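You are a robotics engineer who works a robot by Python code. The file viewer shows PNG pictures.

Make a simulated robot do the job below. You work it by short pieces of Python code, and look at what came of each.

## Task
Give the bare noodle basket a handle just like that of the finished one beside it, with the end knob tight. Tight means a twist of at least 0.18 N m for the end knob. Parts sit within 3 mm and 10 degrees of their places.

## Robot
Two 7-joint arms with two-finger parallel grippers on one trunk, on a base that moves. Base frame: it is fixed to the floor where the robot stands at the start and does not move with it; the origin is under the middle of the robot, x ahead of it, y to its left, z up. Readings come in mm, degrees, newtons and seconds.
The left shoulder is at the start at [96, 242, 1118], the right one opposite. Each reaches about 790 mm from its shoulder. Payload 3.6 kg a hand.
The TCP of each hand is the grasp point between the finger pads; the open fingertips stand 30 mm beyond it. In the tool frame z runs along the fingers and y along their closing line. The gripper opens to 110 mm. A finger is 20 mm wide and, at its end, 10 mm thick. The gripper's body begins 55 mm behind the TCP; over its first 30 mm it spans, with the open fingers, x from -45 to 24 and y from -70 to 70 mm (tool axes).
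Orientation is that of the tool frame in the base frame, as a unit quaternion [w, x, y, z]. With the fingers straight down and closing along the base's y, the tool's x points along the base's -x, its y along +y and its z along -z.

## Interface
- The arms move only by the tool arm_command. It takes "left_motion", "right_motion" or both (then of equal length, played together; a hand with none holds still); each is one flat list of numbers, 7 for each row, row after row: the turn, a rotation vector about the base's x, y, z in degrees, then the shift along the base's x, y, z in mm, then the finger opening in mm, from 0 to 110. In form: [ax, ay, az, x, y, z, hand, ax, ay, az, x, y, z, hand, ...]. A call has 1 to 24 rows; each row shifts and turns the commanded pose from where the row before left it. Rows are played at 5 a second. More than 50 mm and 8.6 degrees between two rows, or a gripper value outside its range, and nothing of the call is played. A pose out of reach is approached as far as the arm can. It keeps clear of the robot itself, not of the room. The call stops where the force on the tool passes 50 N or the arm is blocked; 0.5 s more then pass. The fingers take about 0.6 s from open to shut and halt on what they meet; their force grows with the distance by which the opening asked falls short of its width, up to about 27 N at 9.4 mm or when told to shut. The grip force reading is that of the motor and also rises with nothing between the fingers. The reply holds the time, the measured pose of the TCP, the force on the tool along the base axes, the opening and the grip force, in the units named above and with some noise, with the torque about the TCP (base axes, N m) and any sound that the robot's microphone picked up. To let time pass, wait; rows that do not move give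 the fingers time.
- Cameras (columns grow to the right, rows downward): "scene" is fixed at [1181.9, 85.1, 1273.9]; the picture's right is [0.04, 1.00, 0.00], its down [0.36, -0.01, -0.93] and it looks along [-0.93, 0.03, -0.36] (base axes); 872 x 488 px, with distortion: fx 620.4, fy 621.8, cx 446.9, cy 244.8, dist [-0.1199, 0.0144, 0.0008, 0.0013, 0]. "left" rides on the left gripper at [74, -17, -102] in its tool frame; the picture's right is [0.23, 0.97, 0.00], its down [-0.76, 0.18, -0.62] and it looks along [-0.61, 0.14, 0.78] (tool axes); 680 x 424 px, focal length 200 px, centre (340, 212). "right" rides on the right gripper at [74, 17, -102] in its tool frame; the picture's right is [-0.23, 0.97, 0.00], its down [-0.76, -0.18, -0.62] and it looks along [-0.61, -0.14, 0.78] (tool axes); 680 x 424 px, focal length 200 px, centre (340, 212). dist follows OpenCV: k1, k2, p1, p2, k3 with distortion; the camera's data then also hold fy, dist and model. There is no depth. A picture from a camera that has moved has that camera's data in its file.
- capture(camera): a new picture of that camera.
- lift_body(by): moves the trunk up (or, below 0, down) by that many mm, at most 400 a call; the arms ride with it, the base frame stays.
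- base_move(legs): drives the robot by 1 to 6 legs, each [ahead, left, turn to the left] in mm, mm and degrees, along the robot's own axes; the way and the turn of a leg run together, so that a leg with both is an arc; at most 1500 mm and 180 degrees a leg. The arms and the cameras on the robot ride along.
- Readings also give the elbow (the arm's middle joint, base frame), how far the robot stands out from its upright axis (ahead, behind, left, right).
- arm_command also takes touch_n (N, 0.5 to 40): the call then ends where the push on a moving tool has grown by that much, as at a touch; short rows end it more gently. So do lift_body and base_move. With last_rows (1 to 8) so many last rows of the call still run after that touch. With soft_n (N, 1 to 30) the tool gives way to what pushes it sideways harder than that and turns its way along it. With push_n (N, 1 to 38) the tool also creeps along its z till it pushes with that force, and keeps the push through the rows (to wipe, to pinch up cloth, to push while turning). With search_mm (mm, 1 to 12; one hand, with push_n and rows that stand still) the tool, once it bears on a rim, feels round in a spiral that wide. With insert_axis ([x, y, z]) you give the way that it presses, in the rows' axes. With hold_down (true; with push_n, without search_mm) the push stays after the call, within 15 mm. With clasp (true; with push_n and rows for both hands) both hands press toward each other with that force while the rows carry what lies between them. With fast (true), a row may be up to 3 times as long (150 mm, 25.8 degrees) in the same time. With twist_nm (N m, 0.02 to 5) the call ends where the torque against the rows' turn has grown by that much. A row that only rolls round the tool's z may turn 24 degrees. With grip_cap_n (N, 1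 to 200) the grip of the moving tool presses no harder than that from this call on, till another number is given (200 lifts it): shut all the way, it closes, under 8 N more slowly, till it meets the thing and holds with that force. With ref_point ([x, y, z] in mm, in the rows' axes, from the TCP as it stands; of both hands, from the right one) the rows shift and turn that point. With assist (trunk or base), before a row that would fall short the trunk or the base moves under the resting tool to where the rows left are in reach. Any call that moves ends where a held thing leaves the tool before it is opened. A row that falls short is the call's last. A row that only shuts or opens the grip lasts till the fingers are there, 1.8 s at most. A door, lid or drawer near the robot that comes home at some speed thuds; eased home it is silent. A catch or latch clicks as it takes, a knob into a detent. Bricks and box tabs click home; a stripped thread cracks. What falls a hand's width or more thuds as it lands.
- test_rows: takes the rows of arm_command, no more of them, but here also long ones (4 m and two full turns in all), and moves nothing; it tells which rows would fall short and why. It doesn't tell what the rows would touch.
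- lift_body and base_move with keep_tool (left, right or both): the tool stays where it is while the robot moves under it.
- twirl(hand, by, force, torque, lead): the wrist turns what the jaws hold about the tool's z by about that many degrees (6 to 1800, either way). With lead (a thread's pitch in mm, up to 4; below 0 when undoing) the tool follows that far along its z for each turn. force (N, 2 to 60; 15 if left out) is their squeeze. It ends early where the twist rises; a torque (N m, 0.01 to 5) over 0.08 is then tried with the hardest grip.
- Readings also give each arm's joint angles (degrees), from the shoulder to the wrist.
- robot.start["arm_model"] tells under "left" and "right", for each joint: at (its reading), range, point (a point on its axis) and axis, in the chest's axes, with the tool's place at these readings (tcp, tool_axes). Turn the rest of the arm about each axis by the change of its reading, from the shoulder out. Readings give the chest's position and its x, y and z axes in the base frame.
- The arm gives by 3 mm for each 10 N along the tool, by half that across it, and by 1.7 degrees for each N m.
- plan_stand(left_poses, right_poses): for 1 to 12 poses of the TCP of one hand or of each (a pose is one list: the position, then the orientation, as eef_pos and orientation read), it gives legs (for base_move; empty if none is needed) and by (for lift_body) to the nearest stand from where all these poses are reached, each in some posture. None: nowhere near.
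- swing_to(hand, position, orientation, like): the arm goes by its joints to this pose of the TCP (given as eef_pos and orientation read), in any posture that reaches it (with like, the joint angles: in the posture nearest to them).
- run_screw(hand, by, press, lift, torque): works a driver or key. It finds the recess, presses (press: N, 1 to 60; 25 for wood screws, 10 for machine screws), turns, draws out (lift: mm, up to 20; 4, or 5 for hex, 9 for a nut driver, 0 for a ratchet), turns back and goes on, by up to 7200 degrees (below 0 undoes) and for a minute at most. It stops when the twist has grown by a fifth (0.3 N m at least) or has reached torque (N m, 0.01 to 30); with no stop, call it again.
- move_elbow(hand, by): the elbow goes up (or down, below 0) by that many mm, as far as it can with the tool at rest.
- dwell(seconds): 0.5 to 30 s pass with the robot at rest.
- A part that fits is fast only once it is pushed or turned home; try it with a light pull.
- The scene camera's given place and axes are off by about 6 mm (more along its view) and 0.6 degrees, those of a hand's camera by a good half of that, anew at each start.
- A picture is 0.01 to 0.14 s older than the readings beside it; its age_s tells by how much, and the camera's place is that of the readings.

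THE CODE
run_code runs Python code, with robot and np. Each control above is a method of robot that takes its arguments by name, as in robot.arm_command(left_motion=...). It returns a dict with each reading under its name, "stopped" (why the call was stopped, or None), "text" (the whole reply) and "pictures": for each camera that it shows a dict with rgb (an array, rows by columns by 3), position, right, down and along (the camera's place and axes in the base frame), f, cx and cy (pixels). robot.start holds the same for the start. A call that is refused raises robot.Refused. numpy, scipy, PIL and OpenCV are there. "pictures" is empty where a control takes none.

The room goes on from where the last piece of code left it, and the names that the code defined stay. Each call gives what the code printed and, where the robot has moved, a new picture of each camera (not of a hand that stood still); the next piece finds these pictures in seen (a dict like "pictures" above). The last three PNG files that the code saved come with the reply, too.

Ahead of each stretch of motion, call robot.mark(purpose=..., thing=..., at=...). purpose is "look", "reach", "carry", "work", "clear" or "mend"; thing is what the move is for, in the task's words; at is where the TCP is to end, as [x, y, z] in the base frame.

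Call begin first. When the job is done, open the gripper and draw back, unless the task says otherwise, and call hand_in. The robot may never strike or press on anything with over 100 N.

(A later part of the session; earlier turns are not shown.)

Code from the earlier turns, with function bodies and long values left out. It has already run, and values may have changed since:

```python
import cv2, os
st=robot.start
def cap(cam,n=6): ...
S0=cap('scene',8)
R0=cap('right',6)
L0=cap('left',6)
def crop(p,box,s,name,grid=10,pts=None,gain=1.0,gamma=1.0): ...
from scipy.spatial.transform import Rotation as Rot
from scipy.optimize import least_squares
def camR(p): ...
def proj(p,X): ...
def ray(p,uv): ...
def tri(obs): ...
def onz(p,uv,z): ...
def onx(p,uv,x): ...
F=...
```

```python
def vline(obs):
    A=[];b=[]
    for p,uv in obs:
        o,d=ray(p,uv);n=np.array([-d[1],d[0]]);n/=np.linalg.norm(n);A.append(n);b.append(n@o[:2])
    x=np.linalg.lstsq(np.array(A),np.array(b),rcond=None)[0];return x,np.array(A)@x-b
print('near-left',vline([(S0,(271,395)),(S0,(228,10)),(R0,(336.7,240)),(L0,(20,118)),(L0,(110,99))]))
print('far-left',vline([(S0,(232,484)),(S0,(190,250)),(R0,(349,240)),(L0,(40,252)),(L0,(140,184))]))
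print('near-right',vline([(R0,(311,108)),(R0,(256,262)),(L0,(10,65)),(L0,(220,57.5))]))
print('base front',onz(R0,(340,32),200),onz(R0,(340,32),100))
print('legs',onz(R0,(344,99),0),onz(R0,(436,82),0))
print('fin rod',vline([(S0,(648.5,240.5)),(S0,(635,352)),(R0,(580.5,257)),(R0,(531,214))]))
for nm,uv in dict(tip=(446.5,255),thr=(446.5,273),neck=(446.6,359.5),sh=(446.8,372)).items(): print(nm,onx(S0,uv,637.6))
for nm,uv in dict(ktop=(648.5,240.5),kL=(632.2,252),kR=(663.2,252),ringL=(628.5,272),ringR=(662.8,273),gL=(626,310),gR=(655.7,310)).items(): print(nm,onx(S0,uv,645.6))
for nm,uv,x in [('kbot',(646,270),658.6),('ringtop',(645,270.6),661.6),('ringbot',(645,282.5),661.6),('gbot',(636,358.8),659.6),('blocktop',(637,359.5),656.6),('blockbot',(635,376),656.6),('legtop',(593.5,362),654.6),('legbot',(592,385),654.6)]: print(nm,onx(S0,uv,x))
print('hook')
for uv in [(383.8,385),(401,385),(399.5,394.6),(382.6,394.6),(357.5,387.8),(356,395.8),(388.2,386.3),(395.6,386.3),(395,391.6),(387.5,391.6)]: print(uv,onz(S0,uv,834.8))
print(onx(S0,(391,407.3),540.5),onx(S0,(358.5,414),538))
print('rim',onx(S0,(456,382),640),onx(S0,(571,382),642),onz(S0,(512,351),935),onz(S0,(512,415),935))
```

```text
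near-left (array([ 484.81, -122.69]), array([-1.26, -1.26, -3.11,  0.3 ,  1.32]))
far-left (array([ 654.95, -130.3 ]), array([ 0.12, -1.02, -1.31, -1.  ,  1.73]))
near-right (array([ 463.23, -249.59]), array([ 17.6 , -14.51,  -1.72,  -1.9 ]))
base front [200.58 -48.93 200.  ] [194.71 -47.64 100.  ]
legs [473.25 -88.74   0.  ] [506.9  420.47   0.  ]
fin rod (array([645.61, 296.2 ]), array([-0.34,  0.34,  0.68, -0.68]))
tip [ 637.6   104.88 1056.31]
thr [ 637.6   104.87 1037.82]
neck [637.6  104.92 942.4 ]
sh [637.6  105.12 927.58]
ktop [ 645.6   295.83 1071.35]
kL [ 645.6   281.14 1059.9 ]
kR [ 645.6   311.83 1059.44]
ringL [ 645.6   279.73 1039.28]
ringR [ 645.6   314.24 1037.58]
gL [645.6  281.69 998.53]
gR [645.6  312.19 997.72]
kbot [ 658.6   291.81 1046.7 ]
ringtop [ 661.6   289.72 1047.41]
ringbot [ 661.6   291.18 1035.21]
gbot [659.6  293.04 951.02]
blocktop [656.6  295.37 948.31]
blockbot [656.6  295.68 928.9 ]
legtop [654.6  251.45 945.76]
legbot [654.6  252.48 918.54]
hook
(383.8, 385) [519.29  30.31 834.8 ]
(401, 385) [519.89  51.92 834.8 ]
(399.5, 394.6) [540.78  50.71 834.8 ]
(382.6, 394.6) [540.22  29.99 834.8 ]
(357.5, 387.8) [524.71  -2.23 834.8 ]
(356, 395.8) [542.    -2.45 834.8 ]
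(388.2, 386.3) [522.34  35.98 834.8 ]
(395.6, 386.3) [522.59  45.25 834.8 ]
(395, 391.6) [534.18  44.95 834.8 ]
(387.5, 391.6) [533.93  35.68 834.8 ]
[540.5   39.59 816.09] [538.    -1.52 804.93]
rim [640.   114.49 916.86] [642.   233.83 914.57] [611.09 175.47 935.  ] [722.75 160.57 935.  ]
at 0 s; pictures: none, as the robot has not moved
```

```python
AM=st['arm_model']['left']
def fk(q,cp,cR,AM=AM):
    T=np.eye(4); pts=[]
    for i in range(7):
        a=np.array(AM['axis'][i]);a=a/np.linalg.norm(a);p=np.array(AM['point'][i])
        pts.append(T[:3,:3]@p+T[:3,3])
        R=Rot.from_rotvec(a*np.radians(q[i]-AM['at'][i])).as_matrix()
        M=np.eye(4);M[:3,:3]=R;M[:3,3]=p-R@p;T=T@M
    tcp=T[:3,:3]@np.array(AM['tcp'])+T[:3,3]; Rt=T[:3,:3]@np.array(AM['tool_axes']).T
    return cR@tcp+cp,cR@Rt,np.array(pts)@cR.T+cp
cp0=np.array(st['chest position']);cR0=np.array(st['chest axes']).T
q0=np.array(st['left_joint angles'])
print(fk(q0,cp0,cR0))
RD=np.diag([-1.,1,-1])
def ori(yaw,tilt=0):
    # tilt>0: the hand leans away from its camera side
    return Rot.from_euler('z',yaw,degrees=True).as_matrix()@Rot.from_euler('y',tilt,degrees=True).as_matrix()@RD
def quat(R):
    x,y,z,w=Rot.from_matrix(R).as_quat();return [w,x,y,z]
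def q2R(q): return Rot.from_quat([q[1],q[2],q[3],q[0]]).as_matrix()
print(ori(-90,25))
lo=np.array(AM['range'])[:,0];hi=np.array(AM['range'])[:,1]
def ik(p,R,qs,cp,cR):
    def f(q):
        a,b,_=fk(q,cp,cR)
        return np.r_[a-p,Rot.from_matrix(b@R.T).as_rotvec()*300,(q-qs)*0.01]
    r=least_squares(f,np.clip(qs,lo+3.1,hi-3.1),bounds=(lo+3,hi-3));return r.x,np.linalg.norm(r.fun[:6])
ROD=np.array([637.6,104.9])
Rh=ori(-92.4,25)
poses={'hookpick':(np.array([530,41,826])-22*Rh[:,2],Rh),'hooktop':(np.array([*ROD,1080])-22*Rh[:,2],Rh),'hookseat':(np.array([*ROD,939])-22*Rh[:,2],Rh),
'grippick':(np.array([650,-58,880]),ori(-90,-10)),'griptop':(np.array([*ROD,1150]),ori(-90,-10)),'gripseat':(np.array([*ROD,1026]),ori(-90,-10)),
'ringpick':(np.array([547,302,835]),ori(20,0)),'ringtop':(np.array([*ROD,1095]),ori(-20,0)),'knobpick':(np.array([565,-42,838]),ori(-90,0)),'knobtop':(np.array([*ROD,1100]),ori(-90,0))}
print(robot.plan_stand(left_poses=[list(map(float,p))+list(map(float,quat(R))) for p,R in poses.values()]))
for (dx,dy,th,dz) in [(0,0,0,0),(50,0,-20,0),(70,0,-20,60)]:
    Rz=Rot.from_euler('z',th,degrees=True).as_matrix();cp=Rz@cp0+[dx,dy,dz];cR=Rz@cR0
    print(dx,dy,th,dz);q=q0.copy()
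    for k,(p,R) in poses.items():
        q,e=ik(p,R,q,cp,cR);pts=fk(q,cp,cR)[2];print('  ',k,np.round(q),round(e,1),'elbow',np.round(pts[3]),'wrist',np.round(pts[5]))
crop(S0,(490,0,740,190),5,'a.png',grid=20)
crop(R0,(560,100,680,220),8,'b.png',grid=20)
```

```text
(array([ 407.35,  263.07, 1104.79]), array([[-1., -0., -0.],
       [-0.,  1.,  0.],
       [ 0.,  0., -1.]]), array([[  96.5 ,  173.9 , 1117.98],
       [  96.5 ,  241.9 , 1117.97],
       [ 137.24,  322.29, 1143.3 ],
       [ 254.18,  495.05, 1214.39],
       [ 317.93,  430.93, 1248.69],
       [ 407.48,  263.  , 1294.84],
       [ 407.46,  263.02, 1239.88]]))
[[-0.    1.   -0.  ]
 [ 0.91  0.    0.42]
 [ 0.42  0.   -0.91]]
{'stopped': None, 'text': 'legs: [[150.0, 0.0, 0.0]]\nby: 0.0', 'legs': [[150.0, 0.0, 0.0]], 'by': 0.0, 'pictures': {}}
0 0 0 0
   hookpick [  89.   -0.  -89.   69.  121. -140.   30.] 0.0 elbow [ 400.  210. 1045.] wrist [ 526.  -49. 1018.]
   hooktop [ 117.  -16.  -79.   12.  127. -154.   -6.] 0.2 elbow [ 377.  127. 1198.] wrist [ 634.   15. 1272.]
   hookseat [ 101.   -4.  -83.   40.  119. -142.    3.] 0.0 elbow [ 406.  193. 1115.] wrist [ 634.   15. 1131.]
   grippick [ 97. -20. -89.  12. 123. -95. -31.] 11.6 elbow [ 379.  108. 1092.] wrist [ 638.  -19. 1068.]
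   griptop [ 123.   -8.  -72.    5.  144. -143.  -17.] 7.8 elbow [ 378.  172. 1237.] wrist [ 646.  136. 1340.]
   gripseat [ 111.   -8.  -75.    5.  132. -127.  -30.] 36.4 elbow [ 396.  168. 1174.] wrist [ 679.  129. 1218.]
   ringpick [  90.   10.  -69.    5.  108. -112.   51.] 116.9 elbow [ 404.  268. 1063.] wrist [ 682.  320. 1002.]
   ringtop [ 115.    6.  -77.   41.  142. -140.   70.] 0.0 elbow [ 401.  244. 1193.] wrist [ 638.  105. 1285.]
   knobpick [  86.   -4.  -80.   57.  106. -110.    5.] 0.0 elbow [ 395.  192. 1036.] wrist [ 565.  -42. 1028.]
   knobtop [ 115.    5.  -76.   40.  142. -141.    1.] 0.0 elbow [ 400.  241. 1195.] wrist [ 638.  105. 1290.]
50 0 -20 0
   hookpick [  85.   33.  -88.  108.  136. -148.   63.] 0.0 elbow [ 523.  240. 1037.] wrist [ 526.  -49. 1018.]
   hooktop [ 143.   33. -124.   88.  161. -134.   19.] 0.0 elbow [ 480.  260. 1285.] wrist [ 634.   15. 1272.]
   hookseat [ 125.   37. -121.   95.  138. -118.   19.] 0.0 elbow [ 515.  268. 1208.] wrist [ 634.   15. 1131.]
   grippick [ 106.   32. -105.   85.  121.  -80.    4.] 0.0 elbow [ 534.  233. 1129.] wrist [ 650.  -25. 1067.]
   griptop [ 142.   52. -108.   88.  160. -120.    8.] 0.0 elbow [ 461.  350. 1250.] wrist [ 638.  138. 1337.]
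   gripseat [ 129.   59. -108.  101.  140. -101.    1.] 0.0 elbow [ 470.  373. 1193.] wrist [ 638.  138. 1213.]
   ringpick [ 114.   94. -120.  119.  107.  -89.   93.] 0.0 elbow [ 338.  486. 1105.] wrist [ 547.  302. 1025.]
   ringtop [ 138.   50. -110.   93.  153. -120.   81.] 0.0 elbow [ 474.  339. 1239.] wrist [ 638.  105. 1285.]
   knobpick [  99.   33. -102.  102.  112.  -92.   27.] 0.0 elbow [ 533.  238. 1096.] wrist [ 565.  -42. 1028.]
   knobtop [ 133.   51. -102.   93.  154. -126.   16.] 0.0 elbow [ 480.  339. 1224.] wrist [ 638.  105. 1290.]
70 0 -20 60
   hookpick [  81.   32.  -94.  107.  120. -134.   55.] 0.0 elbow [ 536.  235. 1074.] wrist [ 526.  -49. 1018.]
   hooktop [ 124.   41. -102.   98.  160. -150.   43.] 0.0 elbow [ 531.  286. 1264.] wrist [ 634.   15. 1272.]
   hookseat [  99.   43.  -95.  100.  133. -138.   37.] 0.0 elbow [ 542.  288. 1163.] wrist [ 634.   15. 1131.]
   grippick [ 80.  33. -78.  87. 104. -95.  11.] 0.0 elbow [ 537.  241. 1080.] wrist [ 650.  -25. 1067.]
   griptop [ 117.   58.  -80.  101.  151. -127.   21.] 0.0 elbow [ 499.  368. 1231.] wrist [ 638.  138. 1337.]
   gripseat [  99.   63.  -80.  108.  129. -107.   10.] 0.0 elbow [ 492.  385. 1174.] wrist [ 638.  138. 1213.]
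   ringpick [  80.   91. -100.  119.   95.  -74.   92.] 0.0 elbow [ 368.  482. 1165.] wrist [ 547.  302. 1025.]
   ringtop [ 123.   56.  -98.  103.  144. -119.   88.] 0.0 elbow [ 502.  358. 1245.] wrist [ 638.  105. 1285.]
   knobpick [ 86.  33. -97. 101. 101. -93.  29.] 0.0 elbow [ 543.  238. 1098.] wrist [ 565.  -42. 1028.]
   knobtop [ 120.   56.  -93.  103.  145. -123.   21.] 0.0 elbow [ 505.  357. 1238.] wrist [ 638.  105. 1290.]
at 0 s; pictures: scene, a.png, b.png
```

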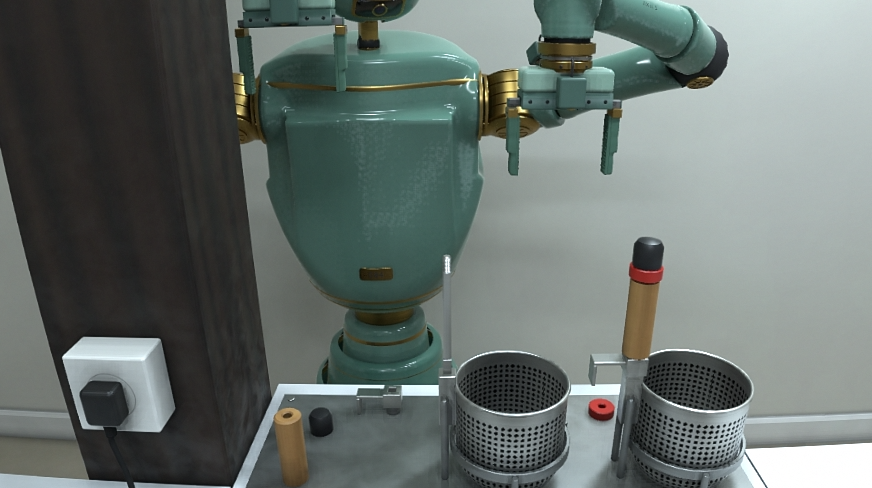

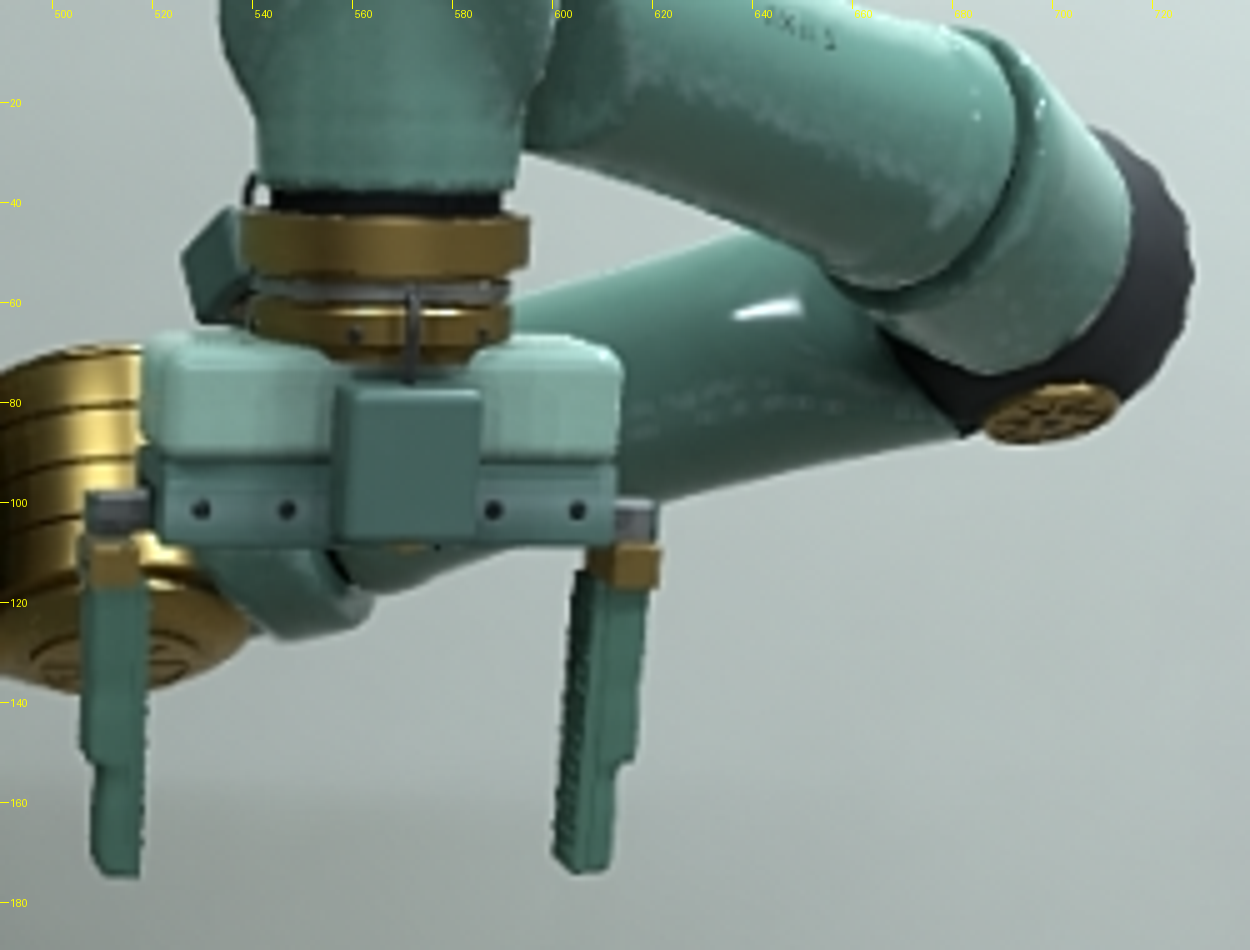

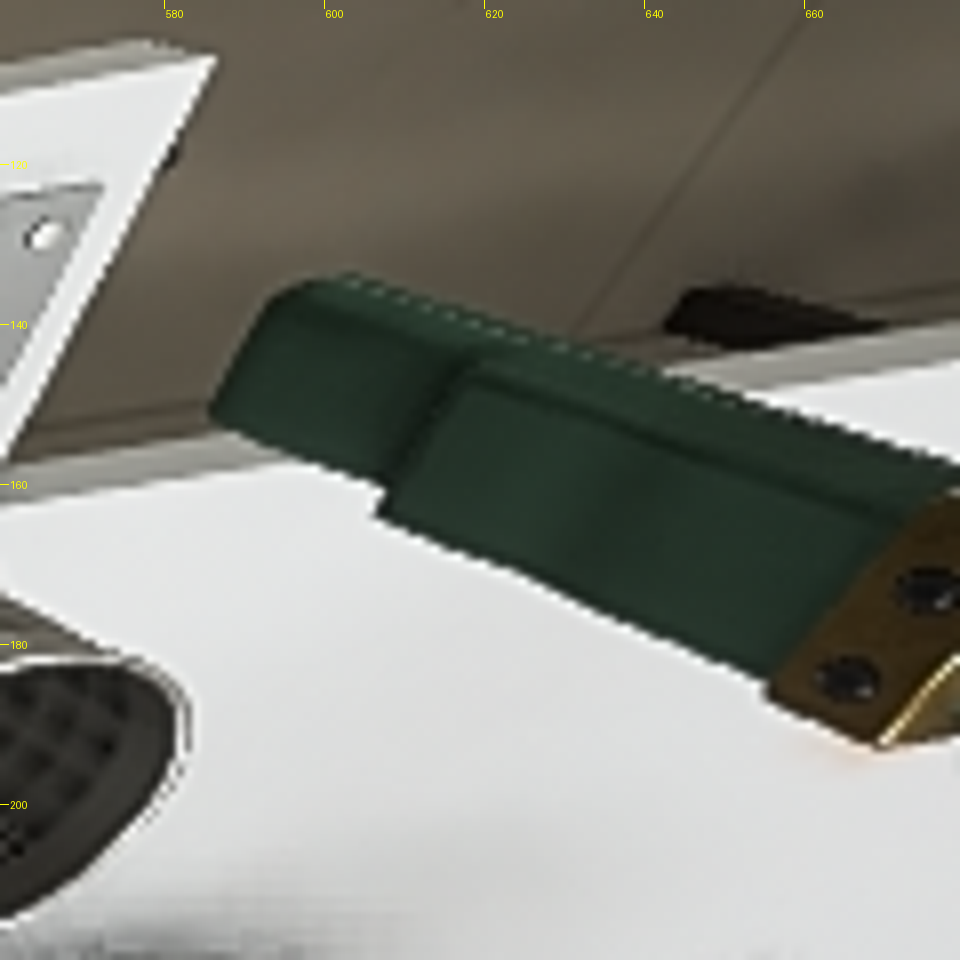

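```python
LOG=[]
def show(r):
    global last
    last=r; LOG.append(r)
    print('t',r['time_s'],'stopped',r['stopped'])
    for k in ['left_eef_pos','left_orientation','left_contact_force','left_moment','left_opening','left_grasp_force','left_joint angles','left_elbow']: print(' ',k,r.get(k))
robot.mark(purpose='reach',thing='hook',at=[530,32,846])
r=robot.base_move(legs=[[35,0,-18]])
print(r['text']); last=r
```

```text
time_s: 1.7
left_eef_pos: [502.7, 119.0, 1103.2]
left_orientation: [-0.001, 0.157, 0.988, 0.0]
left_contact_force: [-0.2, 0.3, 0.5]
left_moment: [0.02, -0.03, 0.0]
left_opening: 109.8
left_grasp_force: 0.1
left_joint angles: [134.2, 59.2, -92.7, 118.3, 163.8, -130.4, 109.2]
left_elbow: [426.9, 385.9, 1214.7]
right_eef_pos: [332.4, -186.4, 1202.2]
right_orientation: [-0.001, 0.157, 0.988, 0.001]
right_contact_force: [0.0, -0.3, 0.1]
right_moment: [0.04, 0.02, -0.02]
right_opening: 109.8
right_grasp_force: 0.1
right_joint angles: [141.9, 26.7, -79.6, 107.9, -92.9, 129.4, -136.8]
right_elbow: [226.4, -443.1, 1307.7]
trunk travel left (down, up): [-235.0, 528.0]
robot x, y, heading: [34.1, -1.7, -17.8]
stands out: [463.0, 315.0, 560.0, 419.0]
chest position: [108.5, -29.8, 1122.5]
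chest axes: [[0.9292, -0.3021, -0.2127], [0.3092, 0.951, 0.0002], [0.2022, -0.0659, 0.9771]]
at 2 s; pictures: scene, right, left
```

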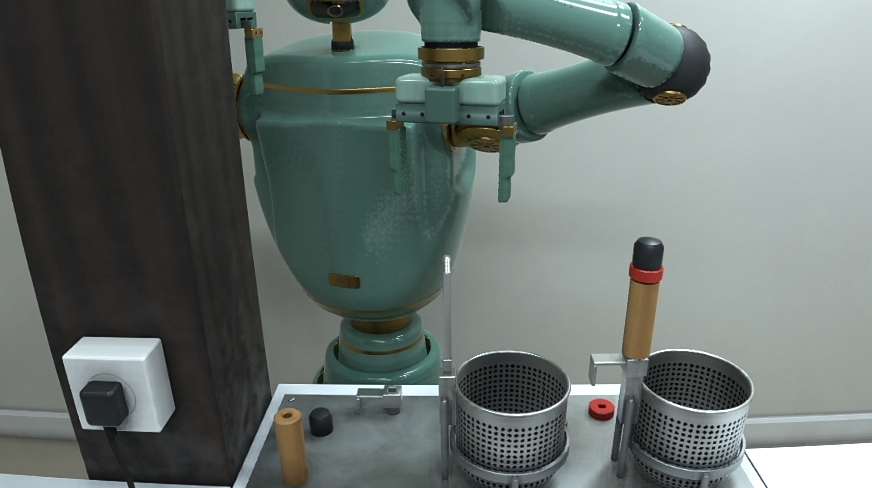

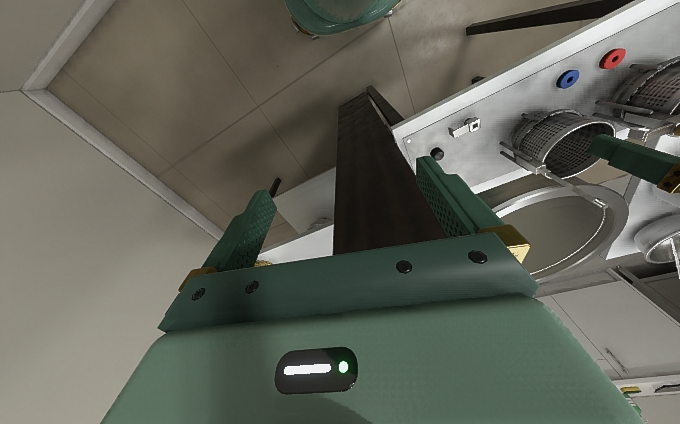

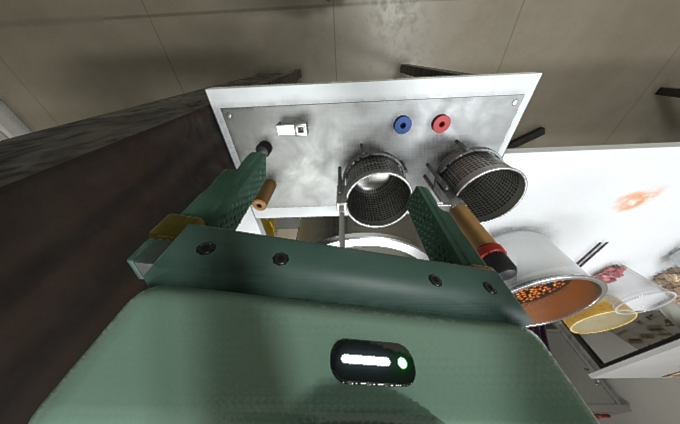

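```python
def cap(cam,n=5):
    ims=[];ps=[];ee=[];qq=[]
    for i in range(n):
        r=robot.capture(camera=cam); p=dict(r['pictures'][cam]); ims.append(np.asarray(p['rgb']).astype(float)); ps.append(p)
        if 'left_eef_pos' in r: ee.append(r['left_eef_pos']); qq.append(r['left_orientation'])
    p=dict(p);p['rgb']=np.mean(ims,0)
    for k in ['position','right','down','along']: p[k]=np.mean([x[k] for x in ps],0)
    p['spread']=np.std([x['position'] for x in ps],0)
    if ee:
        p['tcp']=np.mean(ee,0); p['R']=Rot.from_quat([[q[1],q[2],q[3],q[0]] for q in qq]).mean().as_matrix()
    return p
S1=cap('scene');L1=cap('left');R1=cap('right')
print(L1['spread'],L1.get('tcp'),R1['spread'])
crop(L1,(198,75,358,255),7,'a.png')
crop(L1,(380,62,550,290),5,'b.png')
crop(R1,(385,35,635,220),5,'c.png')
```

```text
[0. 0. 0.] None [0. 0. 0.]
at 2 s; pictures: a.png, b.png, c.png
```

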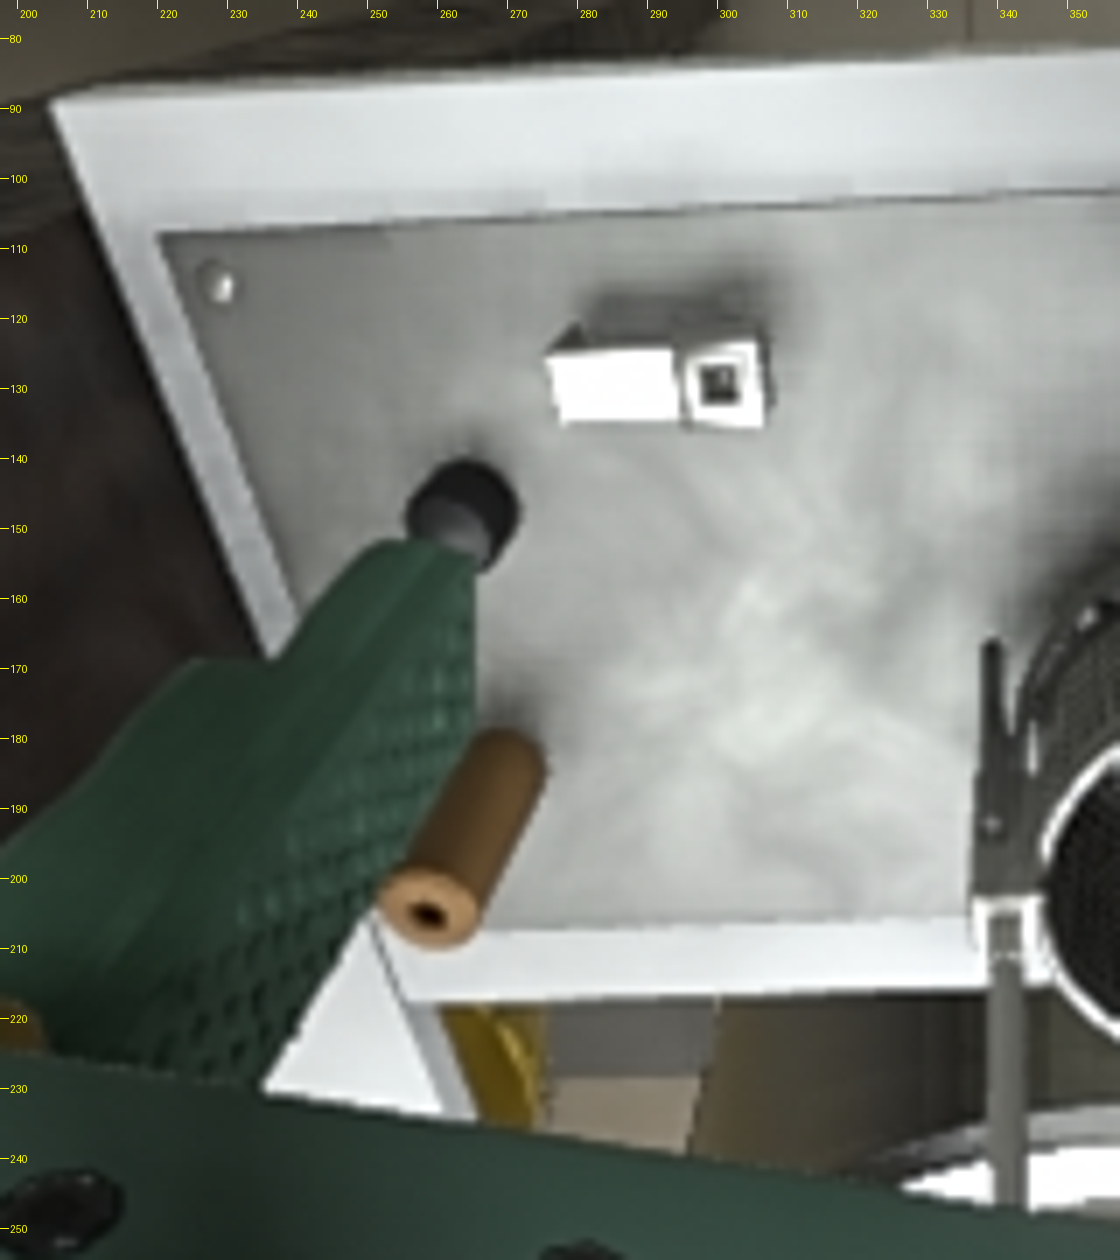

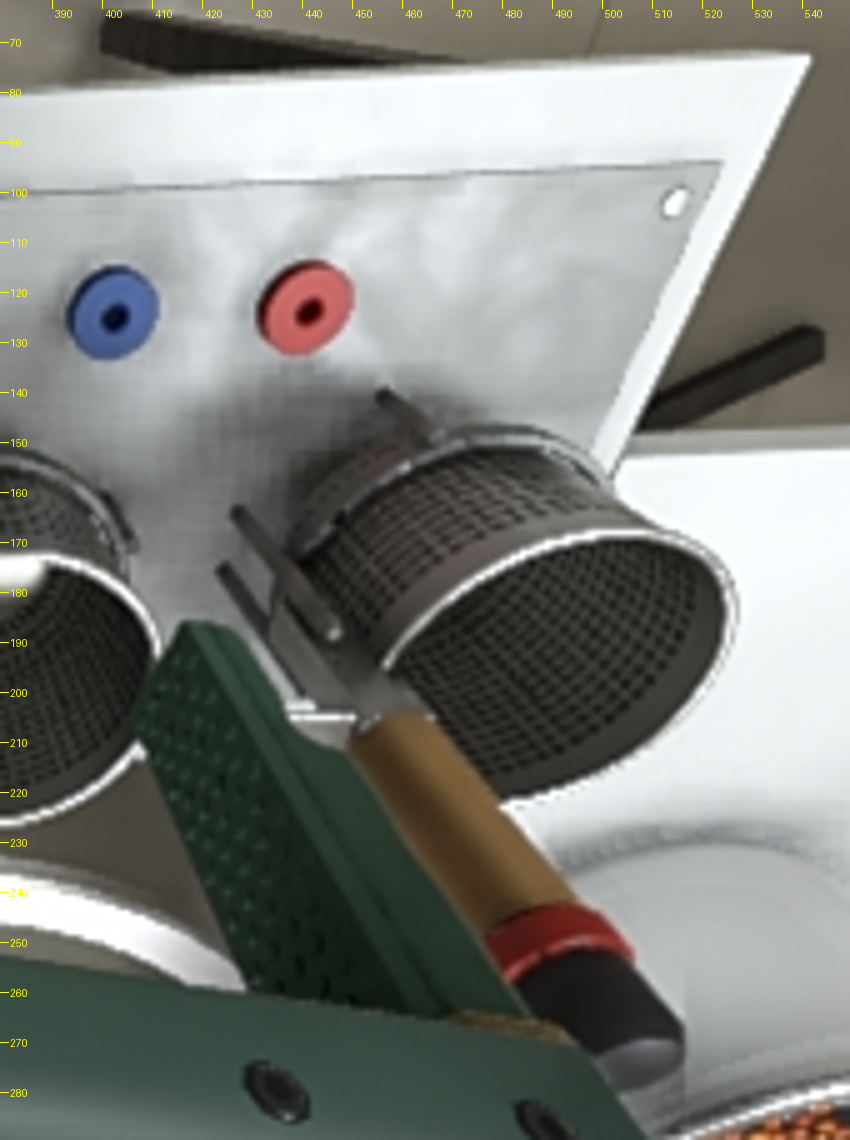

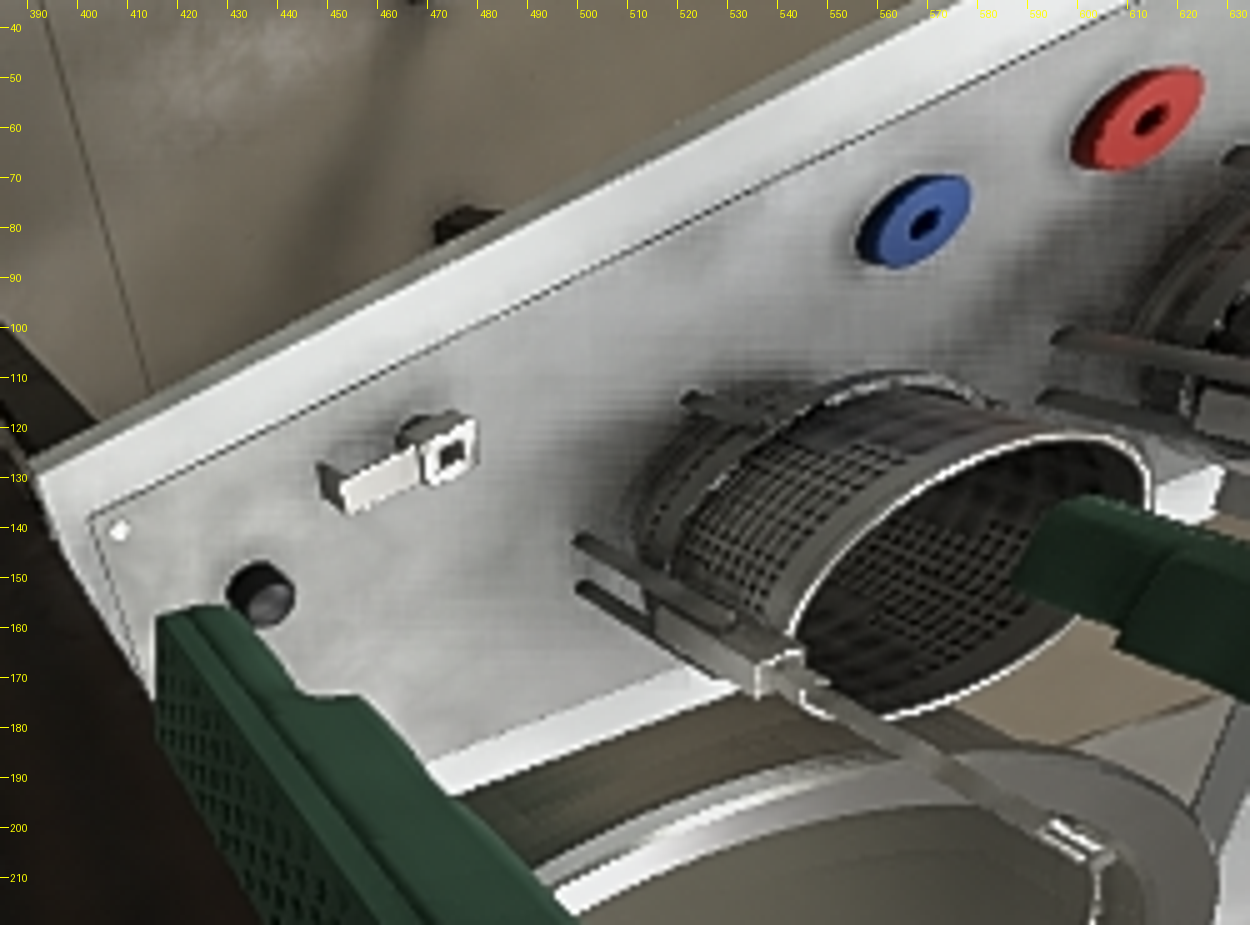

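```python
print(robot.capture(camera='left')['text'])
for p,rr in [(L0,st),(L1,last)]:
    Rt=q2R(rr['left_orientation']); print(Rt.T@(p['position']-rr['left_eef_pos']),(Rt.T@camR(p)).T.round(4).tolist())
crop(L1,(215,140,285,215),12,'a.png',gamma=0.7)
crop(L0,(395,175,465,250),12,'b.png',gamma=0.7)
crop(R1,(525,155,625,220),12,'c.png')
```

```text
taken
[  73.3  -17.4 -101.5] [[0.2277, 0.9737, 0.0015], [-0.7625, 0.1793, -0.6216], [-0.6056, 0.1404, 0.7833]]
[  71.81  -16.54 -103.75] [[0.2295, 0.9733, -0.0011], [-0.7607, 0.1787, -0.6241], [-0.6072, 0.144, 0.7814]]
at 2 s; pictures: a.png, b.png, c.png
```

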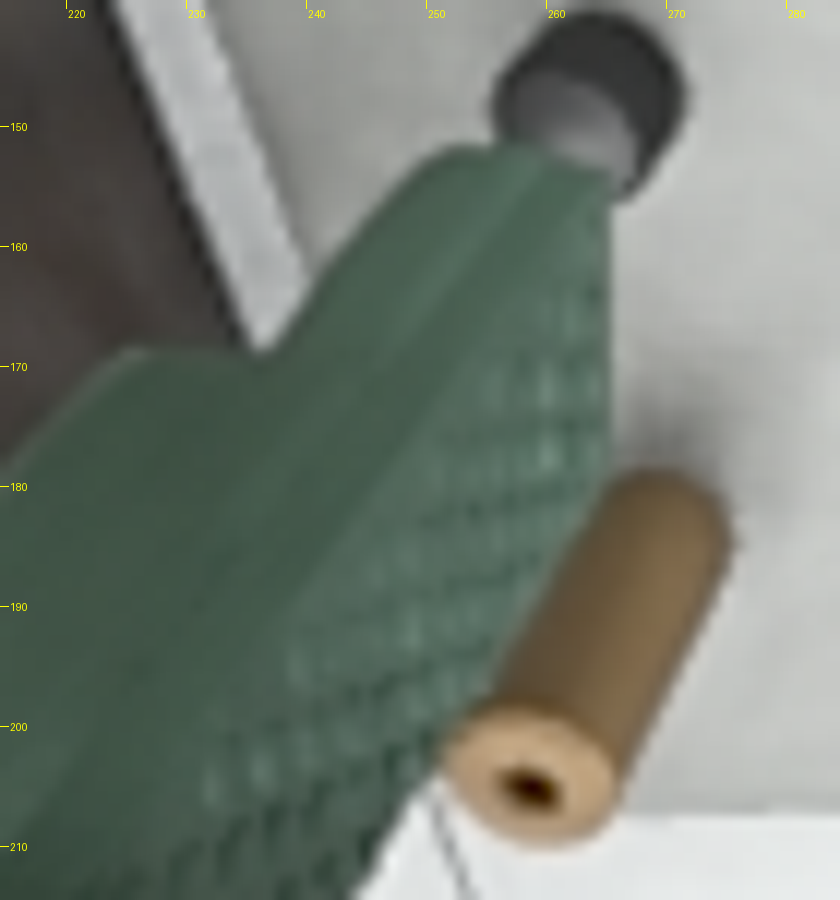

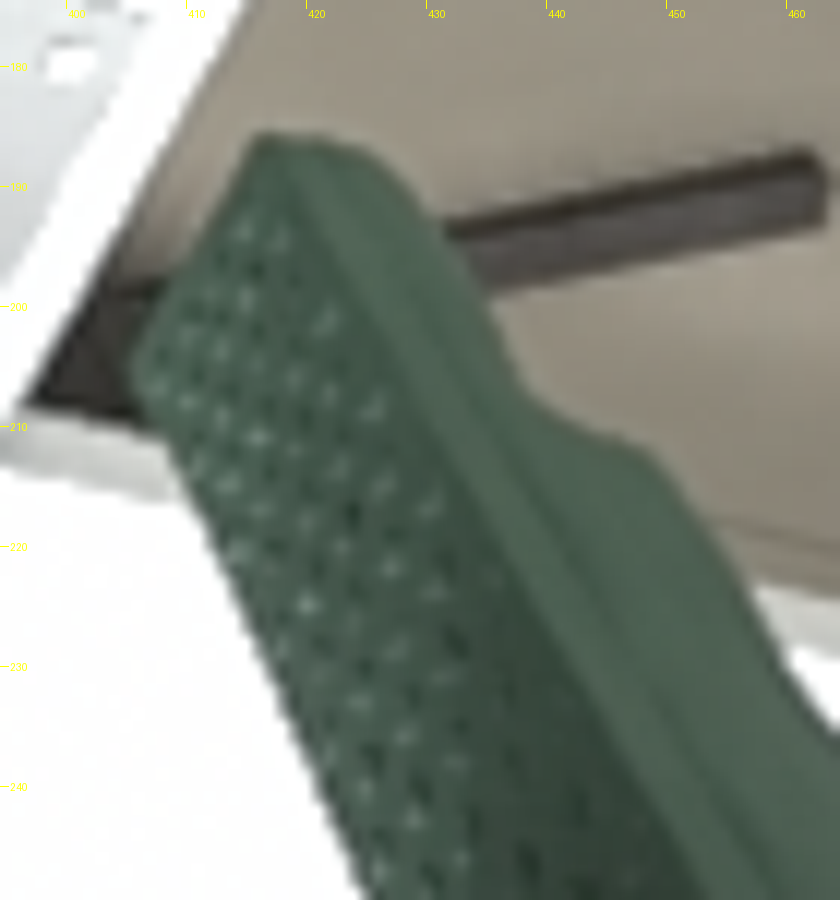

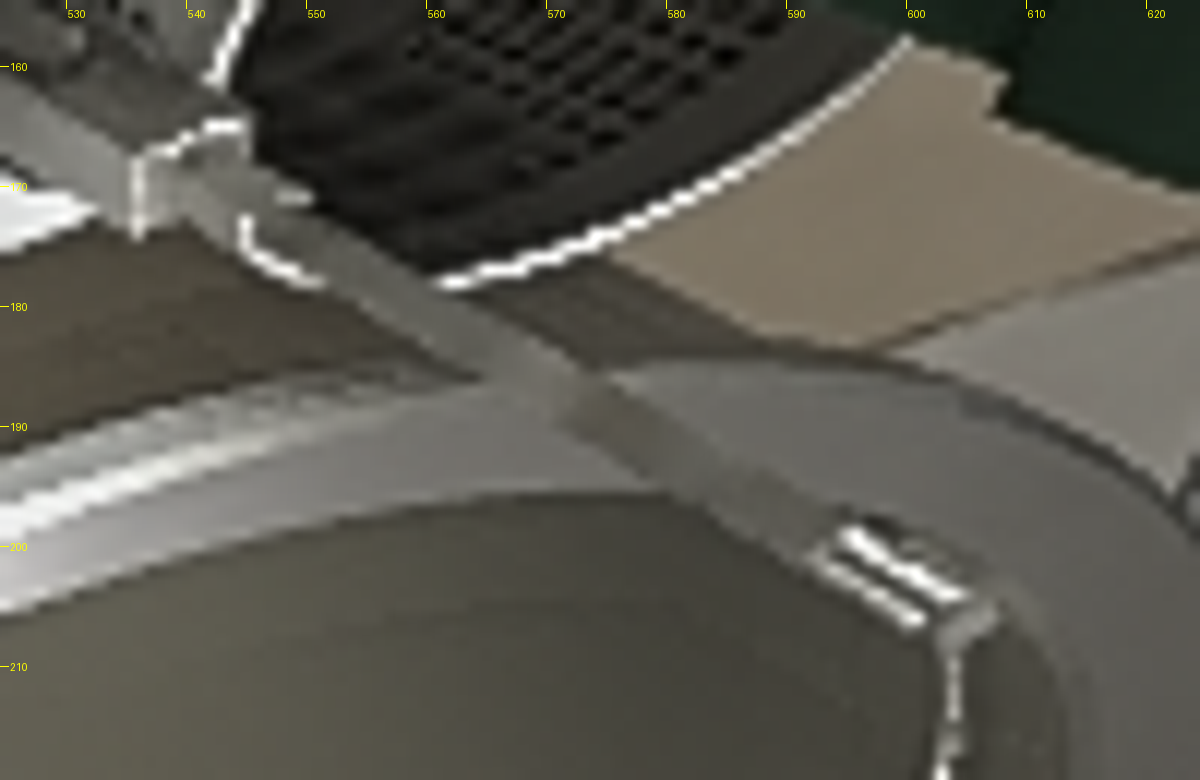

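```python
print(seen['left']['position'],L1['position'],seen['right']['position'],R1['position'])
print(seen['left']['along'],L1['along'])
for k,p in dict(S0=S0,S1=S1).items(): p['cam']='S'
for p in (L0,L1): p['cam']='L'
for p in (R0,R1): p['cam']='R'
F['tabcorner']+=[(L1,(204.5,89.2)),(R1,(391.8,130.4))]
F['platecorner']+=[(L1,(220.2,107.9)),(R1,(402.2,138.2))]
F['screw1']+=[(L1,(228.4,114.9)),(R1,(408.3,140.4))]
F['griptop']+=[(L1,(258.7,204.7))]
F['hookhole']+=[(L1,(300.3,129.4)),(R1,(474.8,125.2))]
F['red']+=[(L1,(441.4,123.6)),(R1,(614.6,58.3))]
F['blue']+=[(L1,(402.4,124.8)),(R1,(569.5,79.1))]
F['knobtop']+=[(R1,(437.8,154.4))]
F['finknob']+=[(L1,(506.5,274.3))]
F['screw2']+=[(L1,(514.6,102))]
F['tabcorner2']+=[(L1,(542.2,73))]
F['platecorner2']=[(L1,(524.2,93.8)),(R0,(572.6,122.4)),(L0,(407,175.6))]
F['rodtip']=[(S0,(446.5,255.3)),(R1,(604.8,206.7))]
F['shoulder']=[(S0,(446.8,372)),(R1,(540.6,169.3)),(L1,(341.4,207.2))]
F['hookarm1']=[(S0,(357.5,387.8)),(L1,(275.4,125.3)),(R0,(386.2,168.6)),(L0,(190.2,139.2)),(R1,(451.5,131.8))]
F['hookarm2']=[(S0,(356,395.8)),(L1,(277.6,135.0)),(R0,(386.8,174.6)),(L0,(190.6,145.6)),(R1,(454.2,137.6))]
# nominal left mount
MP=np.array([73.6,-17.2,-101.7]); MR=camR({'right':[0.2277,0.9737,0.0],'down':[-0.7625,0.1783,-0.6219],'along':[-0.6056,0.1416,0.7831]})
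Lt={'position':MP,'right':MR[:,0],'down':MR[:,1],'along':MR[:,2],'f':200.2,'cx':340.,'cy':212.,'cam':'L'}
KN=[(Lt,[10,-54.9,30],(265.4,154.0),0.7),(Lt,[10,54.9,30],(416,185.5),0.7),(Lt,[-10,54.9,30],(405,205.5),0.7)]
for p,X,uv,s in KN: print(proj(p,X),uv)
print(proj(Lt,[-10,-54.9,30]))
def corr(p,d):
    R=camR(p);q=dict(p);q['position']=p['position']+R@d[:3];R2=R@Rot.from_rotvec(np.radians(d[3:])).as_matrix()
    q['right'],q['down'],q['along']=R2.T;return q
CAL={'S':np.zeros(6),'L':np.zeros(6),'R':np.zeros(6)}
def C(p): return corr(p,CAL[p['cam']])
def BA(verbose=True):
    names=list(F);X0=np.array([tri([(C(p),uv) for p,uv in F[k]])[0] for k in names])
    sg={'S':np.array([4,4,7,.4,.4,.4]),'L':np.array([2,2,3,.25,.25,.25]),'R':np.array([2,2,3,.25,.25,.25])}
    def res(x):
        cal={'S':x[0:6],'L':x[6:12],'R':x[12:18]};X=x[18:].reshape(-1,3);out=[cal[k]/sg[k] for k in cal];cache={}
        def cc(p):
            if id(p) not in cache: cache[id(p)]=corr(p,cal[p['cam']])
            return cache[id(p)]
        for k,Xi in zip(names,X):
            for p,uv in F[k]: out.append((proj(cc(p),Xi)[0]-uv)/0.35)
        for p,Xk,uv,s in KN: out.append((proj(cc(p),Xk)[0]-uv)/s)
        return np.concatenate(out)
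    r=least_squares(res,np.r_[CAL['S'],CAL['L'],CAL['R'],X0.ravel()],loss='soft_l1',f_scale=2)
    CAL['S'],CAL['L'],CAL['R']=r.x[:6],r.x[6:12],r.x[12:18]
    sd=np.sqrt(np.diag(np.linalg.inv(r.jac.T@r.jac)))
    W=dict(zip(names,r.x[18:].reshape(-1,3)))
    if verbose:
        print(CAL,sd[:18])
        for i,k in enumerate(names): print(k,W[k],sd[18+3*i:21+3*i],np.round([proj(C(p),W[k])[0]-uv for p,uv in F[k]],1).tolist())
        print('known',[np.round(proj(C(p),X)[0]-uv,1).tolist() for p,X,uv,s in KN])
    return W
W=BA()
```

```text
[ 429.5  125.5 1207.1] [ 429.5  125.5 1207.1] [ 266.8 -149.1 1303.7] [ 266.8 -149.1 1303.7]
[ 0.62 -0.05 -0.78] [ 0.62 -0.05 -0.78]
[[264.81 153.06]] (265.4, 154.0)
[[413.47 184.9 ]] (416, 185.5)
[[402.48 205.52]] (405, 205.5)
[[264.81 178.44]]
{'S': array([ 7.17, -2.68,  0.01, -0.54, -0.27, -0.23]), 'L': array([-2.27, -1.29,  2.15, -0.25,  0.32, -0.08]), 'R': array([ 1.81,  0.65, -0.52, -0.17,  0.05, -0.27])} [2.05 2.68 2.65 0.22 0.17 0.18 0.44 0.59 0.77 0.17 0.11 0.08 1.33 1.33 1.16 0.13 0.15 0.1 ]
tabcorner [ 462.39 -116.39  793.38] [1.04 0.75 1.72] [[0.1, 0.2], [0.1, 0.3], [-0.1, -0.2], [0.1, -0.3], [0.2, 0.3]]
platecorner [ 492.97 -101.13  797.28] [1.08 0.76 1.65] [[0.4, 0.2], [-0.3, -0.3], [-0.1, 0.1], [-0.4, -0.1], [0.4, 0.6]]
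screw1 [505.13 -90.01 797.92] [1.11 0.74 1.6 ] [[-0.3, -0.2], [-0.2, -0.1], [0.4, 0.1], [-0.0, -0.4], [0.2, 0.4]]
griptop [653.88 -55.6  883.69] [1.28 0.83 1.26] [[0.1, 0.0], [-0.3, -0.2], [0.0, 0.6], [-0.1, -0.3]]
hookhole [532.81  44.93 831.46] [1.1  0.64 1.36] [[0.2, -0.1], [-0.4, -0.1], [0.4, 0.1], [-0.3, -0.1], [-0.0, 0.4]]
red [549.32 305.16 812.07] [1.34 1.07 1.55] [[-0.5, 0.1], [-0.2, -0.2], [0.8, 0.5], [0.2, 0.0], [0.0, -0.0]]
blue [544.49 231.83 814.37] [1.32 0.9  1.64] [[-0.5, -0.0], [0.1, 0.4], [-0.1, -0.2], [0.2, -0.1]]
knobtop [567.74 -40.25 823.22] [1.27 0.77 1.44] [[-0.2, -0.1], [-0.2, -0.5], [0.3, -0.4], [0.9, 1.2]]
finknob [ 646.34  300.15 1069.61] [1.38 1.02 1.01] [[0.2, -0.2], [0.2, -0.5], [-0.4, 0.1]]
screw2 [524.21 429.05 805.34] [1.56 1.84 2.34] [[0.0, -0.4], [0.0, 0.8], [-0.2, -0.2]]
tabcorner2 [483.51 457.18 802.3 ] [1.52 2.11 2.47] [[-0.2, 0.2], [0.3, 0.6], [-0.1, -0.6]]
platecorner2 [512.38 440.38 804.65] [1.53 1.88 2.33] [[-0.2, -0.2], [0.0, -0.3], [0.1, 1.0]]
rodtip [ 640.87  109.28 1054.26] [1.31 0.74 0.96] [[0.0, -0.0], [-0.0, 0.0]]
shoulder [641.76 109.76 926.02] [1.25 0.69 1.12] [[0.1, 0.1], [0.2, 0.1], [-0.2, -0.1]]
hookarm1 [523.66   1.28 827.04] [1.08 0.65 1.44] [[0.1, 0.3], [-0.1, -0.0], [-0.2, -0.0], [-0.5, -0.1], [1.3, -0.1]]
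hookarm2 [539.84   0.78 827.18] [1.16 0.66 1.41] [[-0.1, -0.2], [-0.1, -0.5], [-0.4, -0.5], [0.7, 1.8], [-0.1, 0.3]]
known [[0.3, -1.1], [0.3, 0.0], [-0.1, 0.8]]
at 2 s; pictures: none, as the robot has not moved
```

```python
from scipy.spatial.transform import Slerp
from scipy.interpolate import PchipInterpolator
def cur():
    return np.array(last['left_eef_pos'],float),q2R(last['left_orientation']),float(last['left_opening'])
def mkrows(way,start=None,vmax=42,amax=7.5,ease=True,nmin=1):
    """way: list of (pos,R,opening); one smooth path through them"""
    p0,R0_,o0=start if start is not None else cur()
    Ps=[np.array(p0,float)]+[np.array(w[0],float) for w in way];Rs=[R0_]+[w[1] for w in way];Os=[o0]+[w[2] for w in way]
    RR=Rot.from_matrix(np.array(Rs))
    c=[0]
    for i in range(1,len(Ps)):
        c.append(c[-1]+max(np.linalg.norm(Ps[i]-Ps[i-1])/vmax,np.degrees((RR[i]*RR[i-1].inv()).magnitude())/amax,1e-3))
    c=np.array(c);fp=PchipInterpolator(c,np.array(Ps));sl=Slerp(c,RR)
    n=max(nmin,int(np.ceil(c[-1])))
    while True:
        u=np.linspace(0,1,n+1)
        if ease: u=0.5*u+0.5*(3*u**2-2*u**3)
        s=np.clip(u*c[-1],0,c[-1]);pp=fp(s);rr=sl(s);oo=np.interp(s,c,Os)
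        rows=[list(np.degrees((rr[i+1]*rr[i].inv()).as_rotvec()))+list(pp[i+1]-pp[i])+[float(np.clip(oo[i+1],0,110))] for i in range(n)]
        a=np.array(rows)
        if np.linalg.norm(a[:,3:6],axis=1).max()<=min(49,vmax*1.15) and np.linalg.norm(a[:,:3],axis=1).max()<=min(8.4,amax*1.12): break
        n+=1
    return a
def flat(a): return [round(float(x),3) for x in np.asarray(a).ravel()]
Rh=ori(-92.4,25)
pre=np.array([532,41,824.])-22*Rh[:,2]+[0,0,60]
rows=mkrows([(pre,Rh,50)])
print(pre,len(rows));print(robot.test_rows(left_motion=flat(rows))['text'])
# rest of the hook's way
rows2=mkrows([(pre,Rh,50),(pre-[0,0,60],Rh,50),(pre+[0,0,150],Rh,50),(np.array([640,104,1085.])-22*Rh[:,2],Rh,50),(np.array([640,104,935.])-22*Rh[:,2],Rh,50)],vmax=48,ease=False)
print(len(rows2));print(robot.test_rows(left_motion=flat(rows2[:24]))['text'])
```

```text
[531.61  31.71 903.94] 12
every row is in reach
35
every row is in reach
at 2 s; pictures: scene
```

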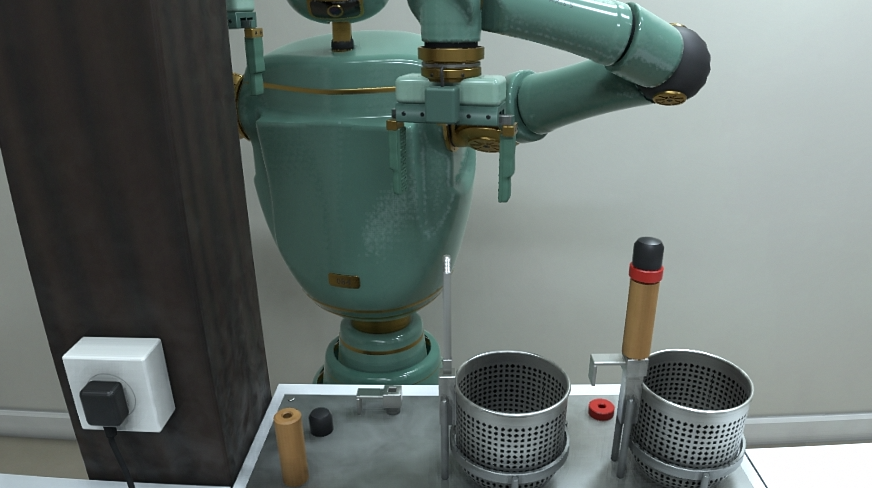

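```python
robot.mark(purpose='reach',thing='hook',at=[532,32,844])
r=robot.arm_command(left_motion=flat(rows));show(r);print(r['text'])
S2=cap('scene');L2=cap('left');S2['cam']='S';L2['cam']='L'
def tcp_from(p):
    Rt=camR(p)@MR.T;return p['position']-Rt@MP,Rt
print(tcp_from(L2),Rh)
crop(L2,(270,100,410,240),8,'a.png')
crop(S2,(270,130,490,430),4,'b.png',grid=20)
```

```text
t 4.6 stopped None
  left_eef_pos [530.9, 31.8, 905.5]
  left_orientation [-0.15, 0.706, 0.675, 0.154]
  left_contact_force [0.2, -0.1, 0.3]
  left_moment [0.02, -0.02, -0.02]
  left_opening 50.4
  left_grasp_force 0.0
  left_joint angles [102.7, 31.2, -98.3, 105.5, 139.9, -136.5, 51.3]
  left_elbow [508.1, 240.3, 1117.3]
time_s: 4.6
left_eef_pos: [530.9, 31.8, 905.5]
left_orientation: [-0.15, 0.706, 0.675, 0.154]
left_contact_force: [0.2, -0.1, 0.3]
left_moment: [0.02, -0.02, -0.02]
left_opening: 50.4
left_grasp_force: 0.0
left_joint angles: [102.7, 31.2, -98.3, 105.5, 139.9, -136.5, 51.3]
left_elbow: [508.1, 240.3, 1117.3]
right_eef_pos: [332.2, -186.2, 1203.0]
right_orientation: [-0.001, 0.157, 0.988, 0.001]
right_contact_force: [0.1, -0.1, 0.3]
right_moment: [0.02, 0.02, -0.01]
right_opening: 109.8
right_grasp_force: 0.1
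right_joint angles: [141.8, 26.8, -79.6, 108.0, -92.9, 129.2, -136.7]
right_elbow: [224.7, -441.5, 1308.0]
left joints allow a turn about the tool's z of: [240.0, -160.0]
trunk travel left (down, up): [-235.0, 528.0]
robot x, y, heading: [34.0, -1.7, -17.8]
stands out: [544.0, 315.0, 441.0, 419.0]
chest position: [107.8, -28.3, 1124.1]
chest axes: [[0.9297, -0.3017, -0.2114], [0.3087, 0.9512, -0.0001], [0.2011, -0.0652, 0.9774]]
(array([531.86,  32.71, 906.07]), array([[ 0.04,  1.  ,  0.02],
       [ 0.91, -0.04,  0.42],
       [ 0.42, -0.  , -0.91]])) [[ 0.04  1.    0.02]
 [ 0.91 -0.04  0.42]
 [ 0.42  0.   -0.91]]
at 5 s; pictures: scene, left, a.png, b.png
```

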